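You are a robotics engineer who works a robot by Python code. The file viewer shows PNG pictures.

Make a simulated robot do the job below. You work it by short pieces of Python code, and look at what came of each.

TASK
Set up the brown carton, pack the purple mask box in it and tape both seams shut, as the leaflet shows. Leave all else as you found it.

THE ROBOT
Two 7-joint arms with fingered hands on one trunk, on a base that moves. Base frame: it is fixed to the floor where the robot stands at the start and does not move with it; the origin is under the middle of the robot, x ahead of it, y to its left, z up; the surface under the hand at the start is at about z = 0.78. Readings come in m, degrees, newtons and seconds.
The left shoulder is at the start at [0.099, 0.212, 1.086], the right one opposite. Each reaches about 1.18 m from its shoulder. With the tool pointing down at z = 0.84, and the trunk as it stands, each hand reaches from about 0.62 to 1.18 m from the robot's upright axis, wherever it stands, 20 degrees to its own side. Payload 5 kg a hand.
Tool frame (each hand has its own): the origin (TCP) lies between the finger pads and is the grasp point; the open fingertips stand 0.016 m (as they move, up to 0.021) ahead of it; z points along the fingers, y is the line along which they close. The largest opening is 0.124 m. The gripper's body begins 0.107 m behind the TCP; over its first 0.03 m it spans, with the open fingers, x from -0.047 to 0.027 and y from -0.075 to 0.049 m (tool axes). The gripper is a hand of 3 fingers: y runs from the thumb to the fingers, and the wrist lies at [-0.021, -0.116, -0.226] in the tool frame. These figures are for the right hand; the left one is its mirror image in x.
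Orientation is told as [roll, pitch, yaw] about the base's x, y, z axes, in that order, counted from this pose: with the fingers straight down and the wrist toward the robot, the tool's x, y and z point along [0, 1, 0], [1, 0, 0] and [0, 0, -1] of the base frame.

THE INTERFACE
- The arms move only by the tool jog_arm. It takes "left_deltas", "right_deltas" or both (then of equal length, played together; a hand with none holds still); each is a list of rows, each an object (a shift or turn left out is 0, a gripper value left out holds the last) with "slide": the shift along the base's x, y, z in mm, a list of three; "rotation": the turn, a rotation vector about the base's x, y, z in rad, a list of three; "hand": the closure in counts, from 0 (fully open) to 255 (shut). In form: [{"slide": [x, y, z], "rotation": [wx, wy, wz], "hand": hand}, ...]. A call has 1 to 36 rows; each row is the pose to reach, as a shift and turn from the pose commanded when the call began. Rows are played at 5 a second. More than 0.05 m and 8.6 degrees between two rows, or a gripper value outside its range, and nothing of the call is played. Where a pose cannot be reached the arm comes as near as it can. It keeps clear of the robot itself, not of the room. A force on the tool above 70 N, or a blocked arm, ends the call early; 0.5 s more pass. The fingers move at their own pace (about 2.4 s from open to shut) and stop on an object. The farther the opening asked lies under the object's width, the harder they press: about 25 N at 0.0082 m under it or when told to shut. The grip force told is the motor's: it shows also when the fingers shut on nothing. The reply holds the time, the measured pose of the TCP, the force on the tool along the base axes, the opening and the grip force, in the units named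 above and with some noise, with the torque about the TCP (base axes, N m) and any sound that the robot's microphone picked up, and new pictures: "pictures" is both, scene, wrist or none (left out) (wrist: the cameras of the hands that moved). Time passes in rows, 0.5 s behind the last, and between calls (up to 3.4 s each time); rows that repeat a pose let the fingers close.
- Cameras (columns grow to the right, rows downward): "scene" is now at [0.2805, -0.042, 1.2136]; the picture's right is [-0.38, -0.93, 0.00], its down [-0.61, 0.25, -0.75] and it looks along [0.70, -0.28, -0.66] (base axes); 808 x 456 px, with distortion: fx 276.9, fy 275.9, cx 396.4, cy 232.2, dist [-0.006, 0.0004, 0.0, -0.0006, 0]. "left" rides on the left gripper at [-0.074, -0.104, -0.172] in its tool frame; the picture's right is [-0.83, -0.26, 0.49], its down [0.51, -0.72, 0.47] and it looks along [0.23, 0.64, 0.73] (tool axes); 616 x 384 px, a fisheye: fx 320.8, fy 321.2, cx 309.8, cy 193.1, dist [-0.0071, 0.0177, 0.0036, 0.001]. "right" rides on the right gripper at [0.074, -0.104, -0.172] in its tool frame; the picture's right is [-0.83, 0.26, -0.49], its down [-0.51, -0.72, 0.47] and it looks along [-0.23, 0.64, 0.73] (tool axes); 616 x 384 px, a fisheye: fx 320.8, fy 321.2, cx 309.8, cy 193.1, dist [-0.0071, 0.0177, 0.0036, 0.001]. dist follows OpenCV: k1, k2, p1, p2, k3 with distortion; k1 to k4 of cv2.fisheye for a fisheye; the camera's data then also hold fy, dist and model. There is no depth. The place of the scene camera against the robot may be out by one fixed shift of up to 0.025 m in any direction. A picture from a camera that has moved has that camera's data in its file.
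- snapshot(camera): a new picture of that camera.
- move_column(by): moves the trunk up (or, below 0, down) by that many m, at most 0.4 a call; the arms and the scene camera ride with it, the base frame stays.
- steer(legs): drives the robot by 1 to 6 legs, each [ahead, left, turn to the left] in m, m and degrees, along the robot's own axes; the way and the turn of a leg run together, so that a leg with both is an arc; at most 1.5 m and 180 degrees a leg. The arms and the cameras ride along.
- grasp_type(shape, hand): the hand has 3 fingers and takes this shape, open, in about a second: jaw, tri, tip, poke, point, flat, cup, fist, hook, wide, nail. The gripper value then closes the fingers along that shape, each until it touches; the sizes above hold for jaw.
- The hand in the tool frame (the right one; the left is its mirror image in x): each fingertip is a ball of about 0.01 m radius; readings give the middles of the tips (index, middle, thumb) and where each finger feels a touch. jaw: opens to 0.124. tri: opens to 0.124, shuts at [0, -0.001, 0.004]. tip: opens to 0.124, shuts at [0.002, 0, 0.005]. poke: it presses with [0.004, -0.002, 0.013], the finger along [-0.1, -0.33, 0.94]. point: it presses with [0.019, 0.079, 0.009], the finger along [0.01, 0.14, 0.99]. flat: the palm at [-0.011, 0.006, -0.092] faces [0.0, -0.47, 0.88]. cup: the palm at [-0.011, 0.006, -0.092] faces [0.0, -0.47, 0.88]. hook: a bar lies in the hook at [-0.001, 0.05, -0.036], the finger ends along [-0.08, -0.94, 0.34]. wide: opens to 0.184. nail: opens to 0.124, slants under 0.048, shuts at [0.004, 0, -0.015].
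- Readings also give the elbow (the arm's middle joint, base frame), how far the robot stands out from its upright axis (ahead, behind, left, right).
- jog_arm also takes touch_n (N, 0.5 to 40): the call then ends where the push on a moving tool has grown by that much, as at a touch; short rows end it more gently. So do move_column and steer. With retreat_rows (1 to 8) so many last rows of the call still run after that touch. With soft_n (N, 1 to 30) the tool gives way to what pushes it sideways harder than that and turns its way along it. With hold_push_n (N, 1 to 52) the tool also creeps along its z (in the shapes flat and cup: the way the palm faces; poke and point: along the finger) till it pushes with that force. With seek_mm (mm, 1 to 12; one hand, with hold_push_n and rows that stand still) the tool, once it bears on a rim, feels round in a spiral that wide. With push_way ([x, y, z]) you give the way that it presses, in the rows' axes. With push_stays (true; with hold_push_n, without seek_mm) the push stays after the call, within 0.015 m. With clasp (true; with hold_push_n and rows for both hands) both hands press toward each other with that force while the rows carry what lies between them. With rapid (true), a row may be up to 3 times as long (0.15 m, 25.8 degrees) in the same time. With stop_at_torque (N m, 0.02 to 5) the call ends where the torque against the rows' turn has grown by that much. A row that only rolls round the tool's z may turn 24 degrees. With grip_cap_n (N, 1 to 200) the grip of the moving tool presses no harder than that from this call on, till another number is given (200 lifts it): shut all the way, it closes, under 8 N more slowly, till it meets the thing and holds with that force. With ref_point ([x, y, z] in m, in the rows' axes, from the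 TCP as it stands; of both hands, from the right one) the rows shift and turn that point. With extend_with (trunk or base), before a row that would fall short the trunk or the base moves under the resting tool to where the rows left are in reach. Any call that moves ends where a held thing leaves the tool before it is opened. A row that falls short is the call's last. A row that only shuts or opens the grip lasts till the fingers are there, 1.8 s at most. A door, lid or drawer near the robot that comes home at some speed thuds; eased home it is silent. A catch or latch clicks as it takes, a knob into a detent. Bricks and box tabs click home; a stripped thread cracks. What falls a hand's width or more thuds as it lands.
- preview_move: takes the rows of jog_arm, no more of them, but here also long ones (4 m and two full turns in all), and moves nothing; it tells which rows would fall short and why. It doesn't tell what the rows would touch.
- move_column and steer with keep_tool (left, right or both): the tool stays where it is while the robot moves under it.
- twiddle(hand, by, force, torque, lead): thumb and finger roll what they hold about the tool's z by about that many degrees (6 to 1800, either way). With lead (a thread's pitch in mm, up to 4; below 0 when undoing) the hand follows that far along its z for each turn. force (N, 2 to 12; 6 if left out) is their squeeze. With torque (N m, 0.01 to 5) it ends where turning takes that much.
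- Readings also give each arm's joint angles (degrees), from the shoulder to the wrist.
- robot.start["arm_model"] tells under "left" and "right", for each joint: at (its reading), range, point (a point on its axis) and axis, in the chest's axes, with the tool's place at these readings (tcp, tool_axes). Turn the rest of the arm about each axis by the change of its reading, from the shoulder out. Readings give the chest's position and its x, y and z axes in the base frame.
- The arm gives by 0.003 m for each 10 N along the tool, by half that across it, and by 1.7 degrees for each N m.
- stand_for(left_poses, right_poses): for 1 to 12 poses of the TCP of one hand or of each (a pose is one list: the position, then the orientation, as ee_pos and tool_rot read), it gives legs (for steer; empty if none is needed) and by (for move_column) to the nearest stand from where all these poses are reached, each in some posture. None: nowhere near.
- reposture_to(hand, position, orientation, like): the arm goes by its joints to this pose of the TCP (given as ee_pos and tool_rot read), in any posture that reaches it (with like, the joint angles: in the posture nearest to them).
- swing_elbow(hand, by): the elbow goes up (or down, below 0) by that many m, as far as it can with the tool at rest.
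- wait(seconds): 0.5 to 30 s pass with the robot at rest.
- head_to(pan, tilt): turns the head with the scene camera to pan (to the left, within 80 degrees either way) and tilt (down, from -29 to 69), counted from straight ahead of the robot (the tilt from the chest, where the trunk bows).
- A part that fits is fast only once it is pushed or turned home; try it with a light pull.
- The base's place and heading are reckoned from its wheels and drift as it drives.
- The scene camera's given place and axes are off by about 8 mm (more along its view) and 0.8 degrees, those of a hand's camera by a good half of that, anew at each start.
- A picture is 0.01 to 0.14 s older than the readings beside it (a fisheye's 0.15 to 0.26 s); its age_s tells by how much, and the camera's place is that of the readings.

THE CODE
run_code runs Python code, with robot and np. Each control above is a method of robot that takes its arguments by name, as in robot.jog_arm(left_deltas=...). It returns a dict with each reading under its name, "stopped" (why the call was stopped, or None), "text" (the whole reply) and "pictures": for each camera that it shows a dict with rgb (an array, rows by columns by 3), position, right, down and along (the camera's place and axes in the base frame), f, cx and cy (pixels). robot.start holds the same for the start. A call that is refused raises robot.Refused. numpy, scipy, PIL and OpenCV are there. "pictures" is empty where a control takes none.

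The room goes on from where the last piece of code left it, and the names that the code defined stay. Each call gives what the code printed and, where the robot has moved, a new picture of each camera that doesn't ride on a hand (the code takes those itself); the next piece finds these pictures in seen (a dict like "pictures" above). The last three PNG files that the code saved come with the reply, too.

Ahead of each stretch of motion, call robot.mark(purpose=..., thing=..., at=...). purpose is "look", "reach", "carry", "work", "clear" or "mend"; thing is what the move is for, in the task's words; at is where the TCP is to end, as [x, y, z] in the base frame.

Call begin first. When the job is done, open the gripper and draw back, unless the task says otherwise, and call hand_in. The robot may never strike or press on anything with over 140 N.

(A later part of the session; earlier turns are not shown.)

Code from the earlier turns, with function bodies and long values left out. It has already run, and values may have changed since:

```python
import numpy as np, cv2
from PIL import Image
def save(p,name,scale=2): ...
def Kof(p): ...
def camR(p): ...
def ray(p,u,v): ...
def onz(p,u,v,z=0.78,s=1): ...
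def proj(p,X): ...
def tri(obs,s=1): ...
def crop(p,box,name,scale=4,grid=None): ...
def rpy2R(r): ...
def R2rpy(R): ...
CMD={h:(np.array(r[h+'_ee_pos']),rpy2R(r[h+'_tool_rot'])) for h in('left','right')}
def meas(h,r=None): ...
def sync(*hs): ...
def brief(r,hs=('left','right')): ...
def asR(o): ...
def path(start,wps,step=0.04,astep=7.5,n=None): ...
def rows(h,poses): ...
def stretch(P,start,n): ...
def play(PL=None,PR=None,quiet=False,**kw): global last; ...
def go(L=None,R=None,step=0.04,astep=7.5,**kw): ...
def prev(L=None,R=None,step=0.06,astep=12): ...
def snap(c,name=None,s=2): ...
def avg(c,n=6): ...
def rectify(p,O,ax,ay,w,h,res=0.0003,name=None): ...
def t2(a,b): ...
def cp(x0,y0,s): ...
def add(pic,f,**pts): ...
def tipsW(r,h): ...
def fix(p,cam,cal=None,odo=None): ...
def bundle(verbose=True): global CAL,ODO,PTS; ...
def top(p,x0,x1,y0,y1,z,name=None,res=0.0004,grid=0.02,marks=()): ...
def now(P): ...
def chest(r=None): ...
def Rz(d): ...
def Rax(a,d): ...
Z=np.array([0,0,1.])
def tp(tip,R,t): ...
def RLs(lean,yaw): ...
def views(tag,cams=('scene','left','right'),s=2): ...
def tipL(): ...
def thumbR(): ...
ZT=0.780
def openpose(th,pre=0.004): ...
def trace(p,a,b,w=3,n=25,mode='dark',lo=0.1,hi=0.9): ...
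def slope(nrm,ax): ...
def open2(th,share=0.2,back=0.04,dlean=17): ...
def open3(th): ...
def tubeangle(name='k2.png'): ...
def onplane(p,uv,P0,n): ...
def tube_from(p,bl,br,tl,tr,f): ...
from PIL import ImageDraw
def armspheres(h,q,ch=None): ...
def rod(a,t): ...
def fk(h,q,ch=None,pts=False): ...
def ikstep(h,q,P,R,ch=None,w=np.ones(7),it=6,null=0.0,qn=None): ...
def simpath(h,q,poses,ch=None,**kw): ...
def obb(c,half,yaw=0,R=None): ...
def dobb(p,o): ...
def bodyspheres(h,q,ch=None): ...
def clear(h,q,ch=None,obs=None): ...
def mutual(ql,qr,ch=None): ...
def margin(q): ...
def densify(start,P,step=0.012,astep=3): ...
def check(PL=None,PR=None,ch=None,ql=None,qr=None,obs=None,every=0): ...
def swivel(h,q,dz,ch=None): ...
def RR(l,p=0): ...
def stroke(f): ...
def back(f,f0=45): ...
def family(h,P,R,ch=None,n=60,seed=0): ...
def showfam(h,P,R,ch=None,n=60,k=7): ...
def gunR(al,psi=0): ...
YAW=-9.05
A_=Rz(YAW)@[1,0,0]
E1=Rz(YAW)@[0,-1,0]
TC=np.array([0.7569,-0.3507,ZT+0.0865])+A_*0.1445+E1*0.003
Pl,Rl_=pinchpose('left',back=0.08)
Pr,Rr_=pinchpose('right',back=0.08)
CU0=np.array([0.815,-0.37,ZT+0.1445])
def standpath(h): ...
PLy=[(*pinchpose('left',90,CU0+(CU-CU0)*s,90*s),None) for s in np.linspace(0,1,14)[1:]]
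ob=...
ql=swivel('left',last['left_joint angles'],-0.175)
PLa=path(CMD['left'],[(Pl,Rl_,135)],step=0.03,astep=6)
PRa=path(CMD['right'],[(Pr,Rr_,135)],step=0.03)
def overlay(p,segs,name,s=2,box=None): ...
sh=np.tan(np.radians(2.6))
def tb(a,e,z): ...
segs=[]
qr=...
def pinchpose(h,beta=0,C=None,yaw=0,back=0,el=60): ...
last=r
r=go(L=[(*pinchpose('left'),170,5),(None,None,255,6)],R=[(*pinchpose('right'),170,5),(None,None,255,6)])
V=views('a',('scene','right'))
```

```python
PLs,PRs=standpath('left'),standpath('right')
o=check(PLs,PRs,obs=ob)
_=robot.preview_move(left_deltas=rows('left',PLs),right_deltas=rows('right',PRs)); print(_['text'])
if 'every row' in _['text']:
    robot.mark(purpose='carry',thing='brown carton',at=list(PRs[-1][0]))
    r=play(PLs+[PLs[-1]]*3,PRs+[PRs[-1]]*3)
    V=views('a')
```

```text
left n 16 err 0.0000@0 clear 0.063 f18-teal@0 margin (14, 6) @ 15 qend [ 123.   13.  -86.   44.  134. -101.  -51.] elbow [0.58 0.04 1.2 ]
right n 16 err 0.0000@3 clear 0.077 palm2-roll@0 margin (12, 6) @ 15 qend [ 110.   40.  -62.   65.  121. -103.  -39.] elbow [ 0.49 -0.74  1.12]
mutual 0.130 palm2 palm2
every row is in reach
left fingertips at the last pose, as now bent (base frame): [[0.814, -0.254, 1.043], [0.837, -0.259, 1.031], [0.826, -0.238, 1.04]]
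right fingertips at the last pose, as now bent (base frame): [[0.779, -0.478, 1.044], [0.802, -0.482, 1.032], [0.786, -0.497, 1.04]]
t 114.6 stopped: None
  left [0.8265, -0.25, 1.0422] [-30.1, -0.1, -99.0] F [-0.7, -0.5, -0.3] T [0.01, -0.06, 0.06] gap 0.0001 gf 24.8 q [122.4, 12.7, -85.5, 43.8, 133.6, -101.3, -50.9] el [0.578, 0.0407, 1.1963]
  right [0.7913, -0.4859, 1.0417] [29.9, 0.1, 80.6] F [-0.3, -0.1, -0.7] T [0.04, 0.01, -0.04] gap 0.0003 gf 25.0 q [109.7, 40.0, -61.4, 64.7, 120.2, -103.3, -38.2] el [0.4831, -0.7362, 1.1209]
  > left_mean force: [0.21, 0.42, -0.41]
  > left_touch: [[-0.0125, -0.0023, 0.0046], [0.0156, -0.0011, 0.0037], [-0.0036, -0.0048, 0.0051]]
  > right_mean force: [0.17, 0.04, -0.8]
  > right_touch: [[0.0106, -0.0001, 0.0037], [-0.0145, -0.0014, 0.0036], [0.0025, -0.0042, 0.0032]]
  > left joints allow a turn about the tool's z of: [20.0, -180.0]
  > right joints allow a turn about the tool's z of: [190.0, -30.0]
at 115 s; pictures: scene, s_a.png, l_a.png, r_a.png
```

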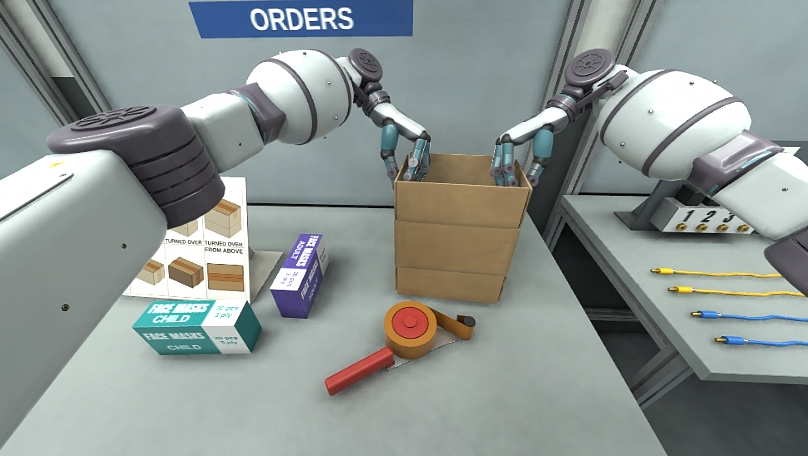

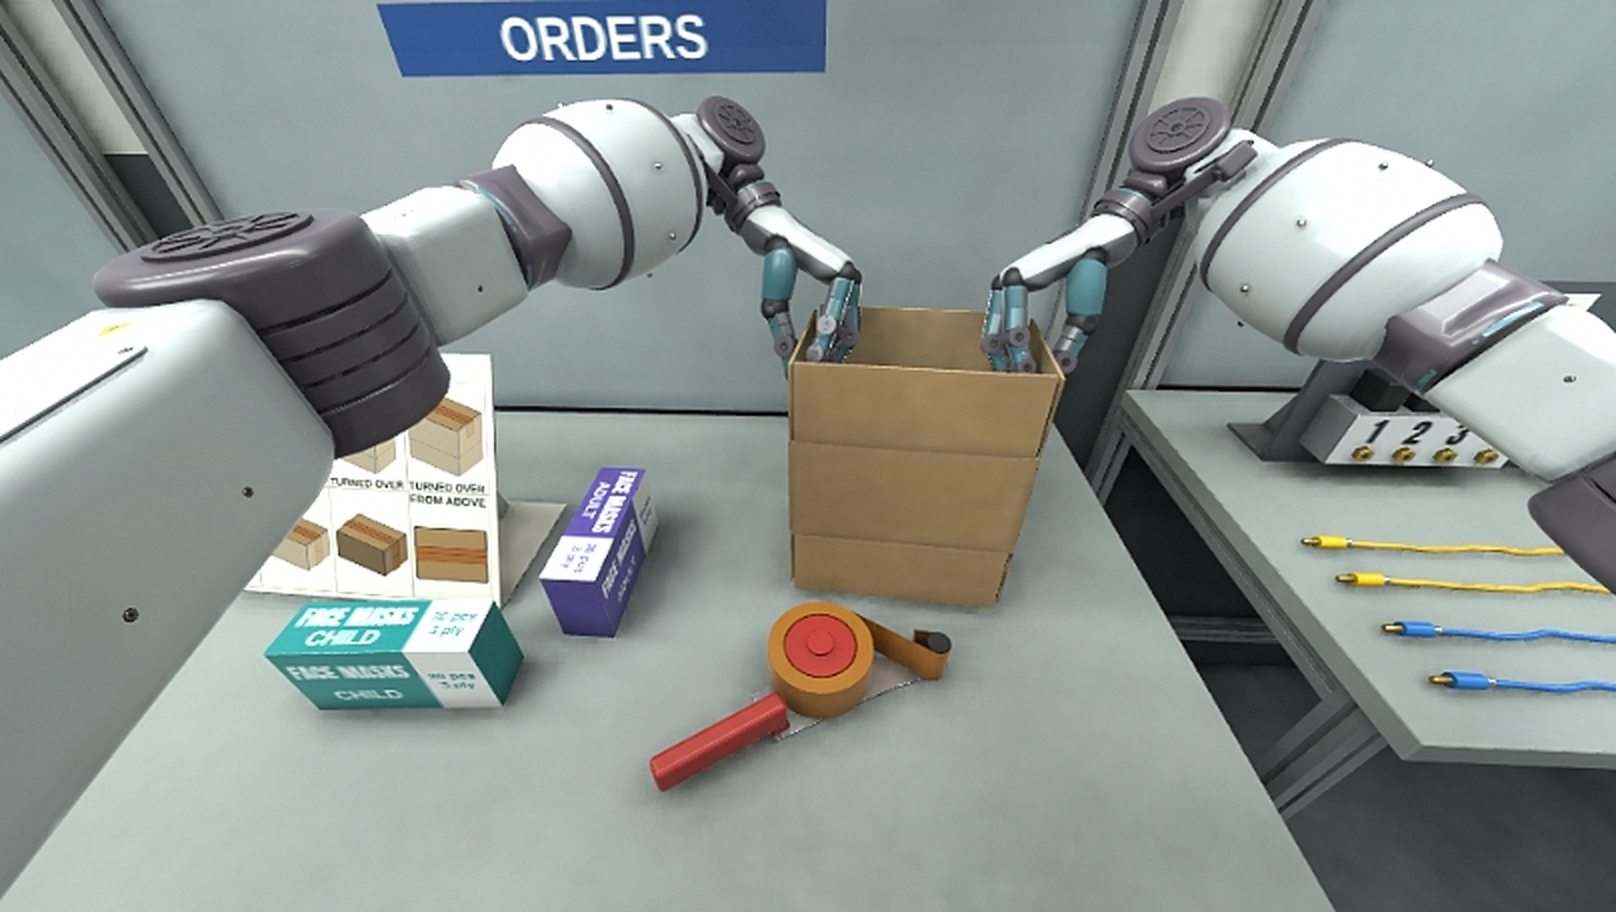

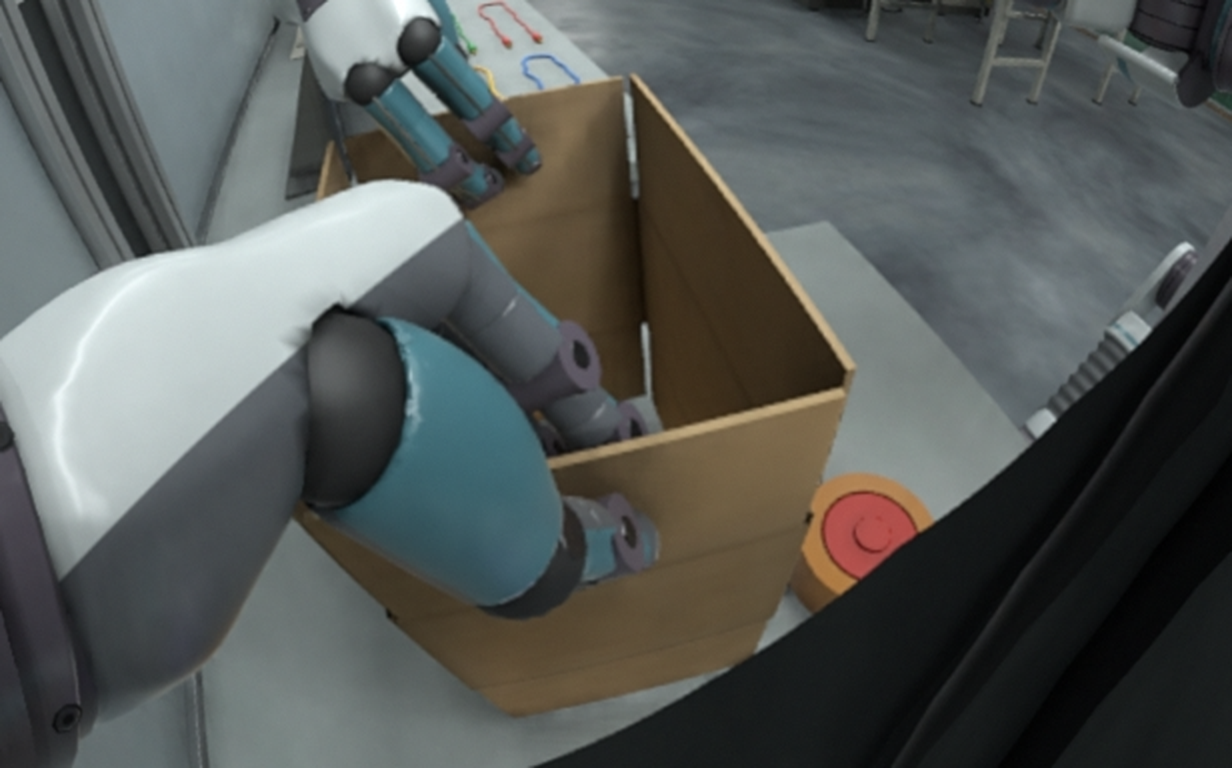

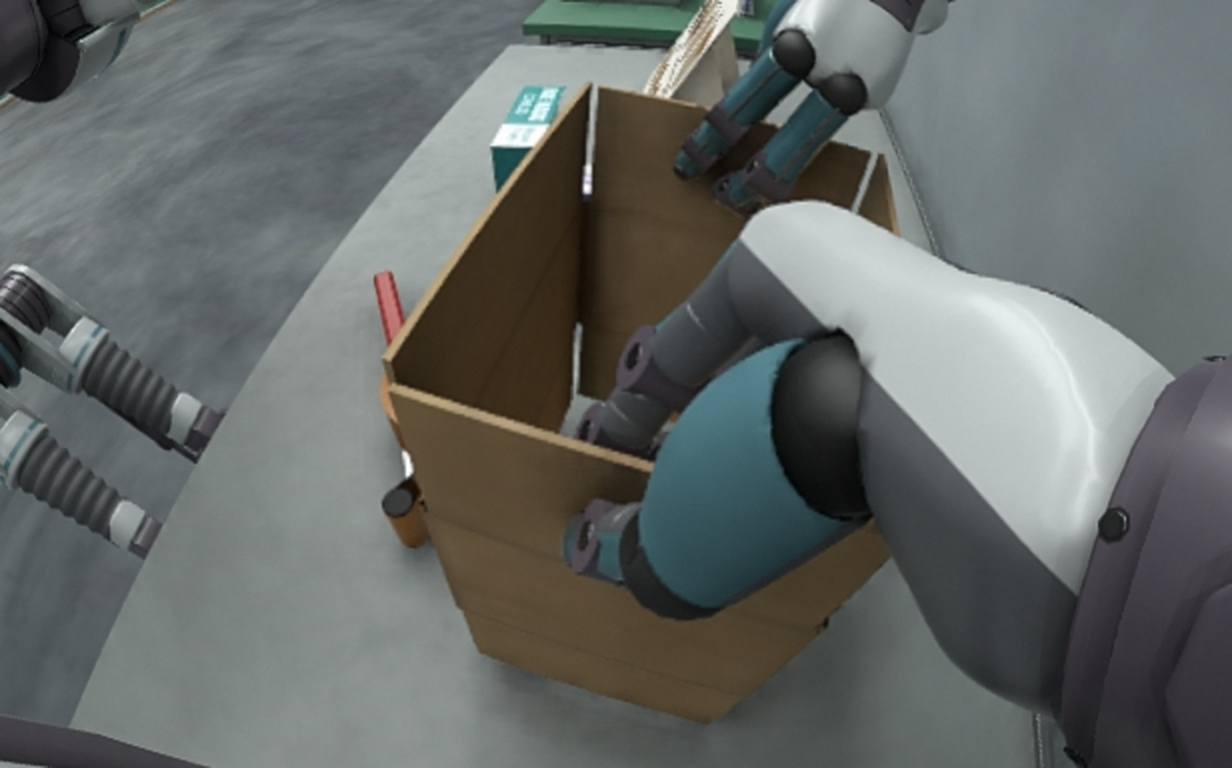

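```python
robot.mark(purpose='carry',thing='brown carton',at=[0.791,-0.486,1.03])
r=go(L=[(CMD['left'][0]-Z*0.008,None,None,2),(CMD['left'][0]-Z*0.016,None,None,6)],R=[(CMD['right'][0]-Z*0.008,None,None,2),(CMD['right'][0]-Z*0.016,None,None,6)],touch_n=2)
Pq=fix(snap('scene'),'scene'); crop(Pq,(380,130,560,320),'k2.png',5,10)
```

```text
t 115.7 stopped: stopped in row 3 (left hand): the force on the tool changed by as much as was asked; the commanded pose now lies on the row's line, as far along as the tool got
  left [0.8279, -0.2496, 1.0404] [-30.0, -0.1, -99.1] F [-0.6, 0.9, -1.5] T [-0.01, 0.0, 0.04] gap 0.0001 gf 25.1 q [121.9, 12.6, -85.3, 43.7, 133.2, -101.2, -51.2] el [0.58, 0.0399, 1.193]
  right [0.7911, -0.487, 1.0387] [29.8, 0.2, 80.6] F [0.4, -0.1, -0.9] T [-0.01, 0.0, -0.06] gap 0.0003 gf 24.7 q [109.6, 40.2, -62.2, 64.7, 120.4, -102.7, -38.7] el [0.4828, -0.7361, 1.1235]
  > left_touch: [[-0.0102, -0.0019, 0.0054], [0.0144, 0.0002, 0.0039], [-0.0023, -0.0053, 0.0045]]
  > right_touch: [[0.0114, 0.0003, 0.0042], [-0.0151, -0.0008, 0.0038], [0.0013, -0.0045, 0.0033]]
  > left joints allow a turn about the tool's z of: [20.0, -180.0]
  > right joints allow a turn about the tool's z of: [190.0, -30.0]
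  > stopped in row 3 (left hand): the force on the tool changed by as much as was asked; the commanded pose now lies on the row's line, as far along as the tool got
at 116 s; pictures: scene, k2.png
```

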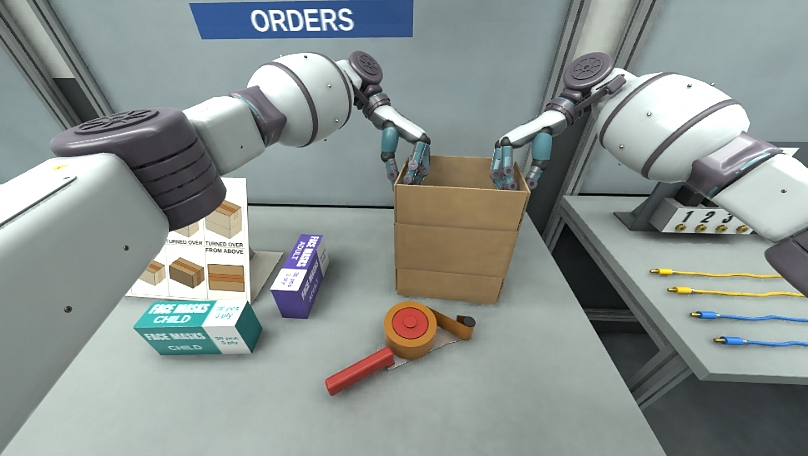

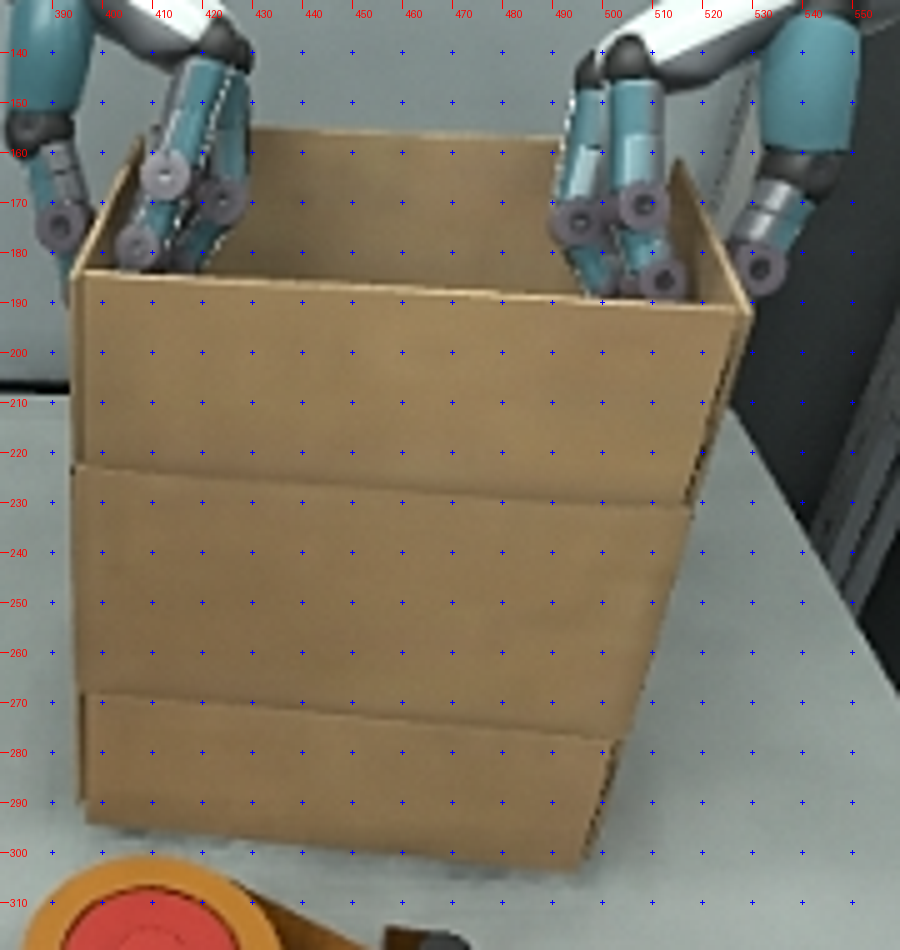

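```python
r=go(L=[(*pinchpose('left',90,CU0),None,4),(None,None,None,3)],R=[(*pinchpose('right',90,CU0),None,4),(None,None,None,3)],touch_n=5)
Pq=fix(snap('scene'),'scene'); crop(Pq,(380,130,560,320),'k2.png',5,10)
```

```text
t 117.0 stopped: stopped in row 4 (left hand): the force on the tool changed by as much as was asked; the commanded pose now lies on the row's line, as far along as the tool got
  left [0.826, -0.2515, 1.0366] [-30.0, -0.1, -99.1] F [-0.9, 0.7, 1.1] T [-0.01, -0.04, 0.03] gap 0.0001 gf 25.1 q [121.5, 12.6, -84.9, 43.7, 132.8, -101.1, -51.2] el [0.5753, 0.04, 1.191]
  right [0.7895, -0.4866, 1.0337] [29.8, 0.0, 80.8] F [-0.3, -0.2, 1.2] T [-0.04, 0.01, -0.04] gap 0.0004 gf 24.8 q [109.2, 40.2, -62.1, 64.7, 120.2, -102.6, -39.0] el [0.482, -0.7381, 1.1203]
  > left_touch: [[-0.0097, -0.0014, 0.0048], [0.015, -0.0009, 0.0044], [-0.0023, -0.0051, 0.003]]
  > right_touch: [[0.0109, 0.0, 0.0058], [-0.0157, -0.0014, 0.003], [0.0012, -0.004, 0.0029]]
  > left joints allow a turn about the tool's z of: [20.0, -180.0]
  > right joints allow a turn about the tool's z of: [190.0, -30.0]
  > stopped in row 4 (left hand): the force on the tool changed by as much as was asked; the commanded pose now lies on the row's line, as far along as the tool got
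at 117 s; pictures: scene, k2.png
```

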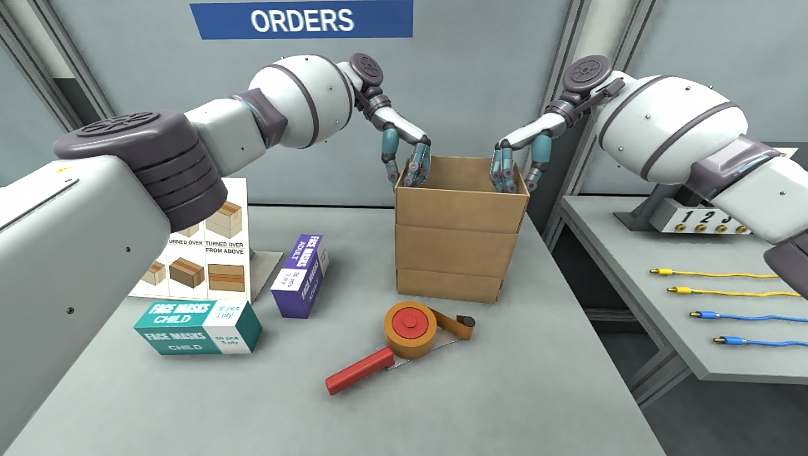

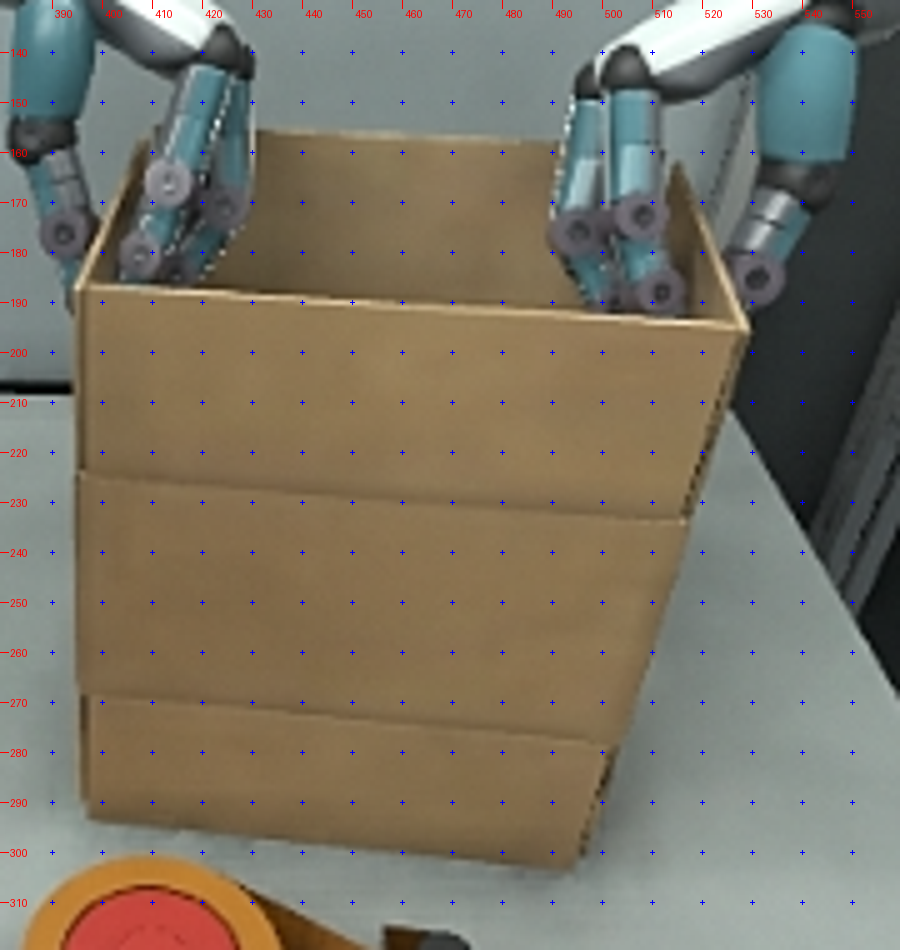

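```python
f=cp(380,130,5)
nl=onz(Pq,*f(84,286),1.069); nr=onz(Pq,*f(738,326),1.069); print(nl,nr,np.linalg.norm(nl-nr),onz(Pq,*f(88,818),ZT),onz(Pq,*f(574,870),ZT))
mid=(nl+nr)/2
pl,Rl=CMD['left']; pr,Rr=CMD['right']
Rn=rpy2R([0,0,YAW]); Pn=np.r_[mid[:2],1.035]
def leanL(yaw,lean,pitch=0): return Rz(yaw)@Rax([1,0,0],-lean)@rpy2R([0,pitch,0])
WLx=[(pl,Rl,170,3),(pl-Rl[:,2]*0.03+Z*0.04,Rl,150),([0.74,-0.14,1.15],leanL(YAW,15,-15),0)]
WRx=[(pr,Rr,170,3),(pr-Rr[:,2]*0.03+Z*0.04,Rr,150),(Pn+Z*0.065,Rn,150)]
PLx=path(CMD['left'],WLx,0.03,7); PRx=path(CMD['right'],WRx,0.03,7)
C0=np.r_[mid[:2],0]+A_*0.085; C1=np.array([0.832,-0.37,0])
def turnpose(s,ang=90): 
    T=Rz(ang*s); return (C0+(C1-C0)*s+T@(Pn-C0),T@Rn,None)
PRt=[turnpose(s) for s in np.linspace(0,1,15)[1:]]
o=check(PLx,PRx,obs=ob,every=5)
o=check(None,path(PRx[-1][:2],[(Pn,Rn)])+PRt,ql=o['left'][-1],qr=o['right'][-1],obs=ob,every=4)
```

```text
[ 0.7664 -0.2351  1.069 ] [ 0.7292 -0.4766  1.069 ] 0.24434841733725185 [ 0.7442 -0.2346  0.78  ] [ 0.7074 -0.4694  0.78  ]
left n 20 err 0.0000@4 clear 0.116 wr2-wall@5 margin (8, 6) @ 5 qend [ 146.   56. -100.  123.   64.  -57.   78.] elbow [0.38 0.35 1.3 ]
    0 [ 121.   13.  -85.   44.  133. -101.  -51.] 0.131 wr2-wall
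    5 [ 126.    8.  -84.   34.  134. -107.  -52.] 0.116 wr2-wall
    10 [128.  35. -85.  79. 127. -70. -17.] 0.192 f18-leaf
    15 [139.  51. -96. 107.  98. -47.  31.] 0.280 flange-leaf
right n 20 err 0.0000@5 clear 0.160 wr1-wall@5 margin (8, 6) @ 5 qend [125.  44. -77. 115.  63. -96.  76.] elbow [ 0.47 -0.76  1.22]
    0 [ 109.   40.  -62.   65.  120. -103.  -39.] 0.175 wr1-wall
    5 [ 115.   37.  -62.   59.  121. -107.  -38.] 0.160 wr1-wall
    10 [114.  49. -64.  88. 107. -82.  -2.] 0.277 palm2-wall
    15 [120.  51. -71. 108.  80. -79.  43.] 0.313 palm2-wall
mutual 0.091 cam cam
right n 16 err 0.0000@0 clear 0.252 wr1-wall@15 margin (21, 6) @ 0 qend [114.  48. -70.  84. 110. -78. -46.] elbow [ 0.45 -0.78  1.16]
    0 [123.  44. -78. 116.  60. -94.  77.] 0.317 palm2-roll
    4 [119.  52. -78. 117.  64. -78.  56.] 0.287 palm2-roll
    8 [117.  56. -76. 110.  80. -66.  19.] 0.291 palm2-roll
    12 [115.  54. -72.  97. 100. -68. -21.] 0.299 palm2-roll
mutual 0.102 cam cam
at 117 s; pictures: none, as the robot has not moved
```

```python
Pn=np.array([0.731,-0.354,1.035])
WLx=[(pl,Rl,175,4),(pl+Z*0.06+[-0.005,0,0],Rl,150),([0.74,-0.13,1.16],leanL(YAW,15,-15),0)]
WRx=[(pr,Rr,175,4),(pr+Z*0.06+[-0.005,0,0],Rr,150),(Pn+Z*0.062,Rn,150)]
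PLx=path(CMD['left'],WLx,0.03,7); PRx=path(CMD['right'],WRx,0.03,7)
o=check(PLx,PRx,obs=ob)
robot.mark(purpose='reach',thing='brown carton',at=list(Pn))
r=play(PLx,PRx)
V=views('a')
```

```text
left n 21 err 0.0000@6 clear 0.131 wr2-wall@3 margin (12, 6) @ 5 qend [146.  57. -99. 123.  65. -58.  76.] elbow [0.37 0.35 1.3 ]
right n 21 err 0.0000@4 clear 0.175 wr1-wall@2 margin (10, 6) @ 6 qend [125.  44. -76. 118.  63. -97.  77.] elbow [ 0.47 -0.76  1.22]
mutual 0.095 cam cam
t 123.2 stopped: None
  left [0.7408, -0.1294, 1.16] [-15.7, -14.3, -4.7] F [-0.1, -0.3, 0.1] T [-0.04, -0.02, 0.01] gap 0.118 gf 0.0 q [145.4, 57.1, -98.8, 123.3, 65.1, -57.7, 76.3] el [0.3721, 0.353, 1.3042]
  right [0.7315, -0.3531, 1.0964] [0.4, 0.1, -9.1] F [-0.8, 1.1, 0.1] T [0.0, 0.01, 0.0] gap 0.0499 gf 0.0 q [123.6, 44.4, -75.6, 117.9, 62.7, -96.7, 77.3] el [0.469, -0.7607, 1.2147]
  > left joints allow a turn about the tool's z of: [220.0, -110.0]
  > right joints allow a turn about the tool's z of: [120.0, -230.0]
at 125 s; pictures: scene, s_a.png, l_a.png, r_a.png
```

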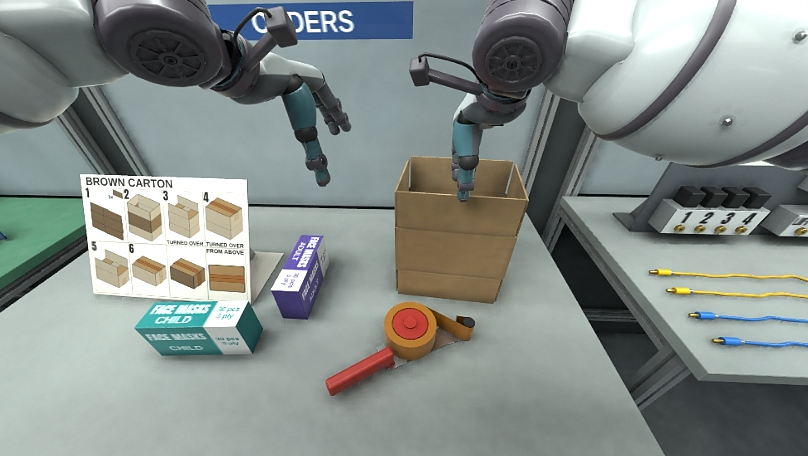

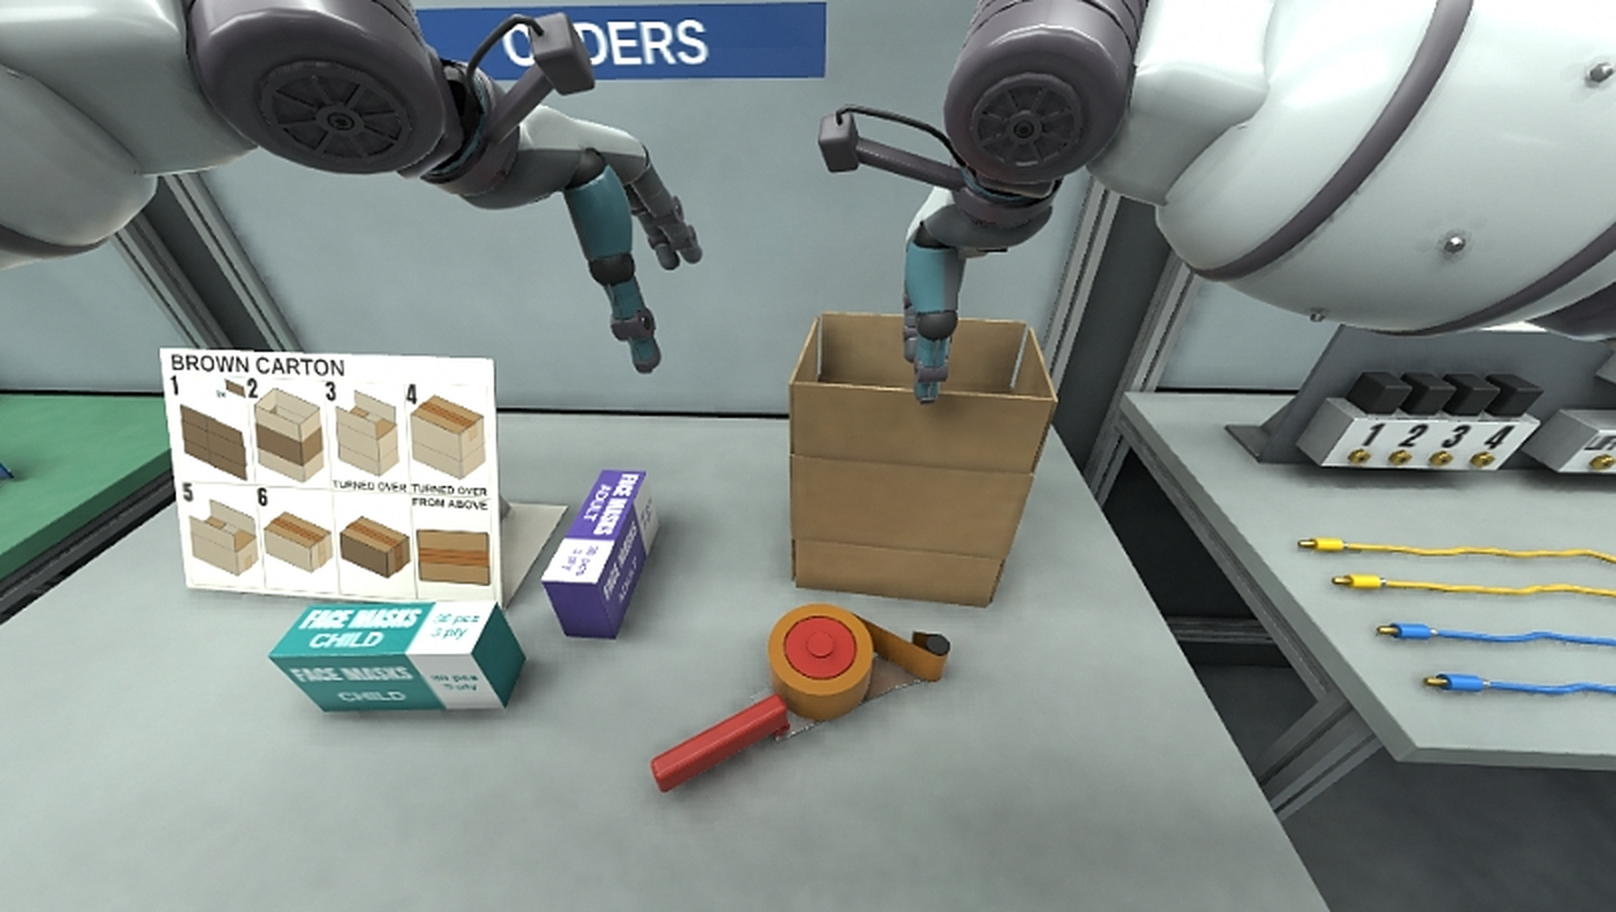

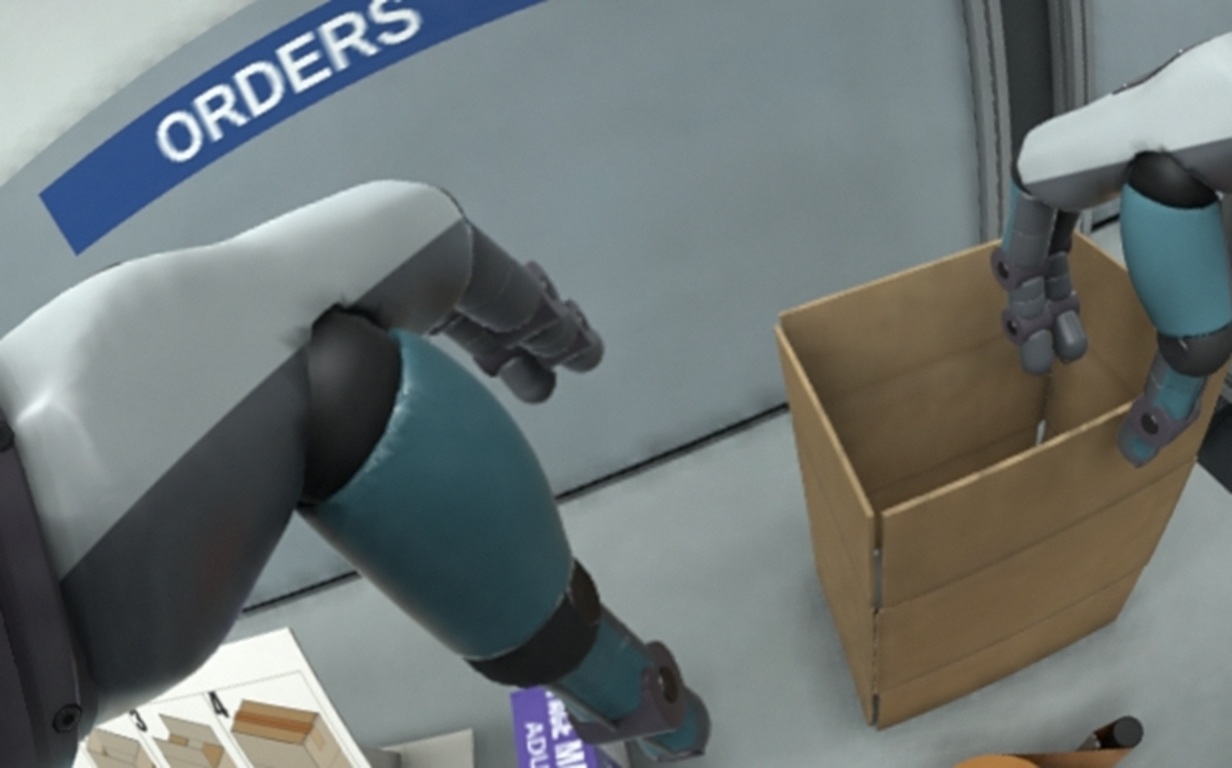

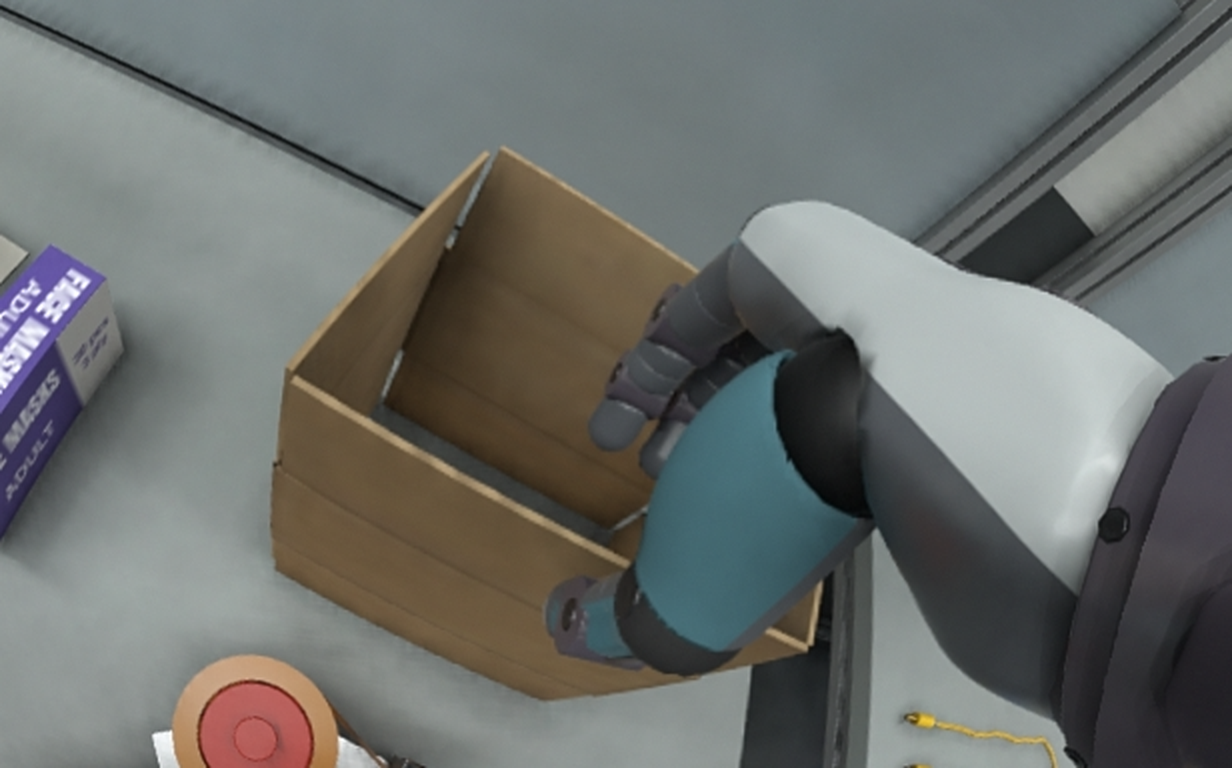

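```python
S,L,R_=V['scene'],V['left'],V['right']
a=tri([(S,793,383),(L,884,514),(R_,296,378)],2); b=tri([(S,1050,398),(R_,807,648)],2); c=tri([(S,821,313),(L,783,314),(R_,502,149)],2); d=tri([(S,1025,321),(L,1076,233)],2)
e=tri([(S,796,585),(L,877,729),(R_,277,568)],2); g=tri([(S,987,606),(L,1115,620),(R_,547,701)],2)
for x in(a,b,c,d,e,g): print(x)
print((a[0]+b[0])/2,np.linalg.norm(a[0]-b[0]),np.linalg.norm(a[0]-c[0]),np.degrees(np.arctan2(*(a[0]-b[0])[:2])),np.degrees(np.arctan2(*(c[0]-a[0])[1::-1])))
```

```text
(array([ 0.7479, -0.2362,  1.0723]), [0.001, 0.0015, 0.0016])
(array([ 0.71  , -0.4657,  1.0755]), [0.0016, 0.0016])
(array([ 0.9135, -0.2717,  1.0752]), [0.002, 0.0016, 0.0021])
(array([ 0.8509, -0.4866,  1.0842]), [0.0032, 0.0032])
(array([ 0.7478, -0.2368,  0.7812]), [0.0002, 0.0005, 0.0004])
(array([ 0.7099, -0.4691,  0.7809]), [0.0008, 0.0021, 0.0021])
[ 0.729  -0.3509  1.0739] 0.23271052754572452 0.16935714179950084 9.375064046242422 -12.106993934773923
at 125 s; pictures: none, as the robot has not moved
```

```python
Pn=np.array([0.729,-0.351,1.040]); Rn=rpy2R([0,0,-9.3])
r=go(R=[(Pn,Rn,175,4),(None,None,255,6)])
C0=np.r_[Pn[:2],0]+Rz(-10.5)@[0.085,0,0]; C1=np.array([0.832,-0.37,0])
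def turnpose(s,ang=92): 
    T=Rz(ang*s); return (C0+(C1-C0)*s+T@(Pn-C0)+Z*0.001*np.sin(np.pi*s),T@Rn,None)
PRt=[turnpose(s) for s in np.linspace(0,1,19)[1:]]
robot.mark(purpose='carry',thing='brown carton',at=list(PRt[-1][0]))
r=play(None,PRt)
V=views('a')
```

```text
t 130.5 stopped: None
  right [0.7303, -0.3498, 1.0395] [0.3, 0.1, -9.4] F [-0.1, 0.3, 0.3] T [-0.02, -0.03, 0.02] gap 0.0 gf 25.2 q [120.2, 45.0, -78.9, 119.9, 58.2, -94.1, 80.1] el [0.4692, -0.7635, 1.1881]
  > left_mean force: [0.06, -0.01, -0.01]
  > right_mean force: [0.04, 0.3, 0.06]
  > right_touch: [[0.0082, 0.0012, 0.0046], [-0.0138, 0.0006, 0.0046], [-0.0001, -0.0017, 0.0027]]
  > right joints allow a turn about the tool's z of: [100.0, -240.0]
t 134.7 stopped: None
  right [0.8193, -0.4547, 1.0391] [0.1, 0.1, 82.6] F [1.2, 0.0, -0.5] T [0.03, 0.02, -0.01] gap 0.0 gf 25.0 q [113.6, 47.0, -68.7, 82.8, 110.3, -80.1, -47.5] el [0.4534, -0.7776, 1.1573]
  > right_touch: [[0.0092, 0.0019, 0.0043], [-0.0161, -0.0003, 0.0048], [-0.0008, -0.0031, 0.0031]]
  > right joints allow a turn about the tool's z of: [220.0, -120.0]
at 137 s; pictures: scene, s_a.png, l_a.png, r_a.png
```

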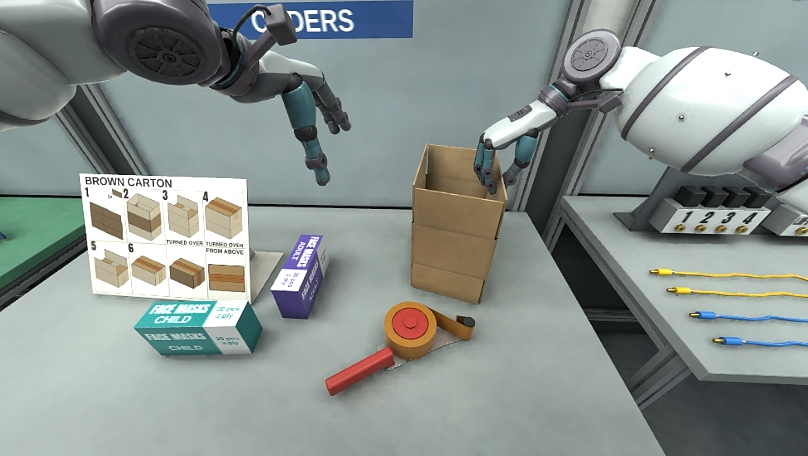

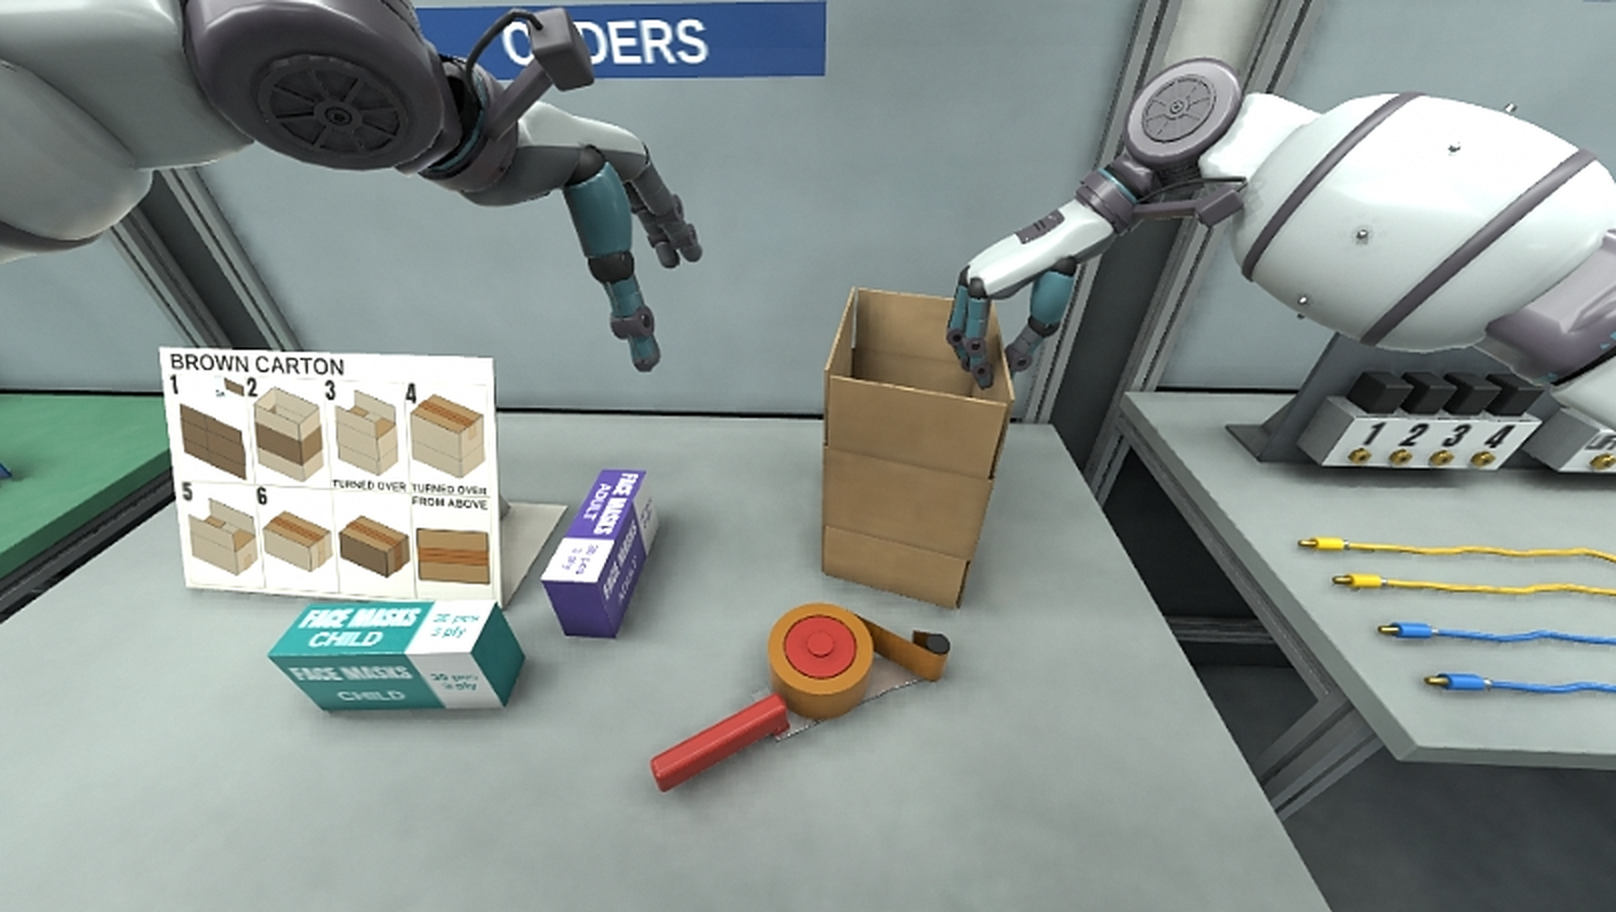

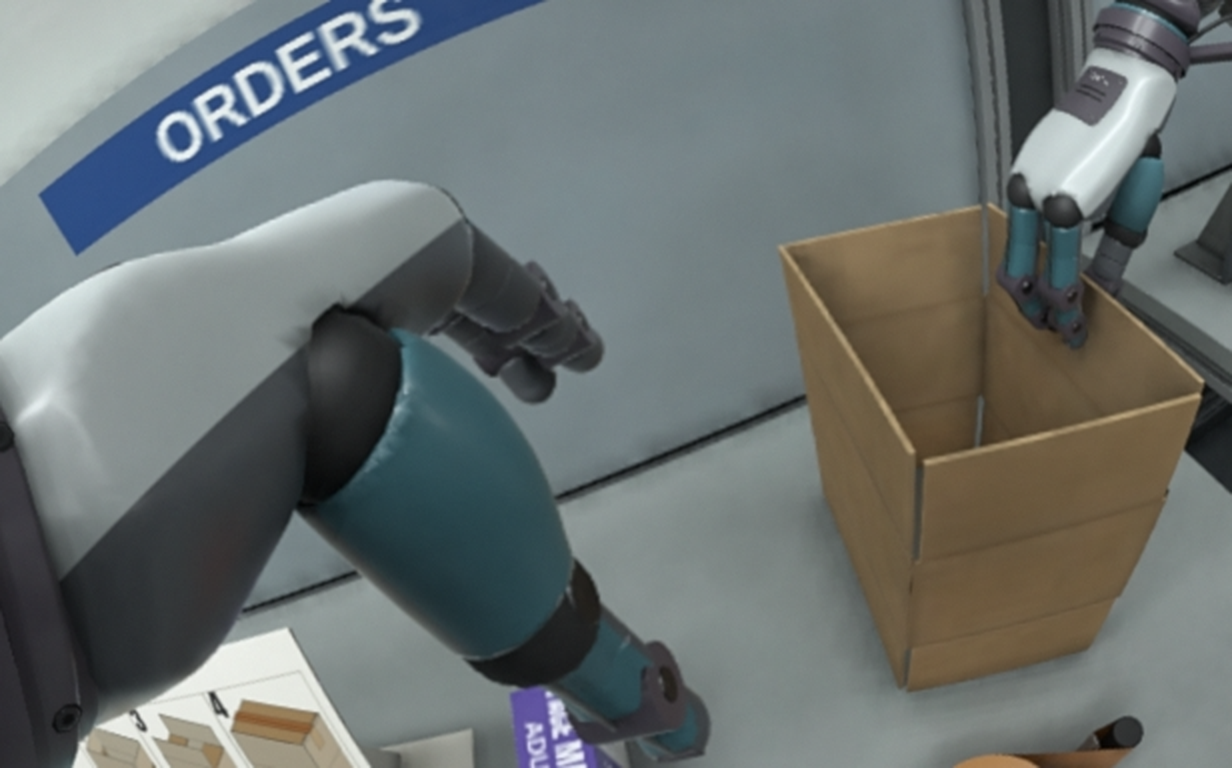

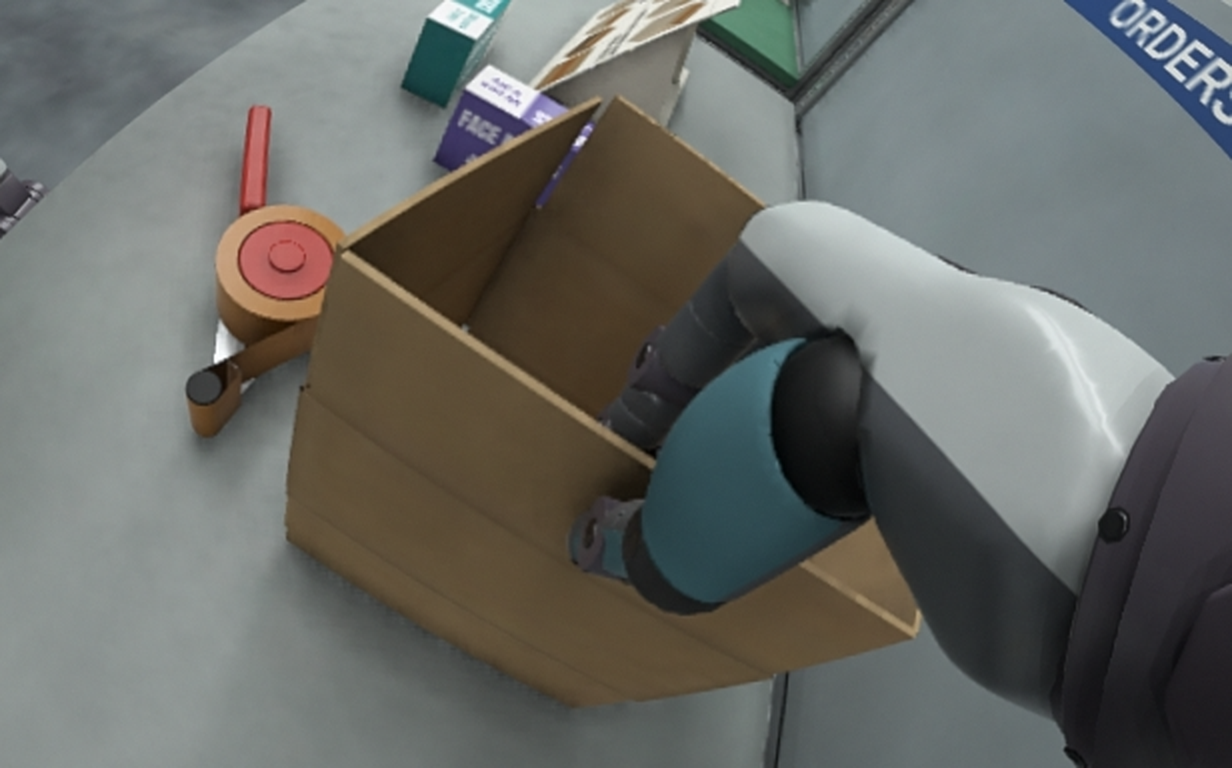

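```python
S,L,R_=V['scene'],V['left'],V['right']
pts={'short near L':[(S,832,377),(L,925,462),(R_,600,100)],'short near R':[(S,1008,403),(L,1198,396),(R_,346,246)],'longL near':[(S,826,370),(L,914,454),(R_,618,98)],'longL far':[(S,852,288),(L,782,251)],
 'longR near':[(S,1013,398),(L,1201,386),(R_,344,252)],'longR far':[(L,991,204),(R_,914,633)],'hinge NR':[(S,994,478),(L,1166,494),(R_,303,389)],'hinge NL':[(S,827,446),(L,914,562)],'bot NL':[(S,827,574),(L,910,689)],'bot NR':[(S,956,605),(L,1087,648)]}
Q={}
for k,v in pts.items(): Q[k],e=tri(v,2); print(k,Q[k],e)
def ang(a,b): d=Q[b]-Q[a]; return round(np.degrees(np.arctan2(d[1],d[0])),1),round(np.linalg.norm(d),4)
print(ang('longL near','longL far'),ang('longR near','longR far'),ang('short near R','short near L'),ang('hinge NR','hinge NL'))
```

```text
short near L [ 0.7618 -0.272   1.0703] [0.0016, 0.0006, 0.0011]
short near R [ 0.7035 -0.4238  1.0713] [0.0014, 0.0014, 0.0003]
longL near [ 0.768  -0.2677  1.0741] [0.0008, 0.0011, 0.0015]
longL far [ 0.9864 -0.3135  1.0753] [0.0004, 0.0004]
longR near [ 0.7052 -0.4284  1.0747] [0.0016, 0.0017, 0.0009]
longR far [ 0.9342 -0.4798  1.0759] [0.0015, 0.0015]
hinge NR [ 0.702  -0.4294  0.9878] [0.0005, 0.0011, 0.0008]
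hinge NL [ 0.7648 -0.27    0.9837] [0.0009, 0.0009]
bot NL [ 0.7633 -0.277   0.7826] [0.0004, 0.0004]
bot NR [ 0.7033 -0.4251  0.7902] [0.0022, 0.0022]
(np.float64(-11.8), np.float64(0.2232)) (np.float64(-12.7), np.float64(0.2348)) (np.float64(69.0), np.float64(0.1626)) (np.float64(68.5), np.float64(0.1713))
at 137 s; pictures: none, as the robot has not moved
```

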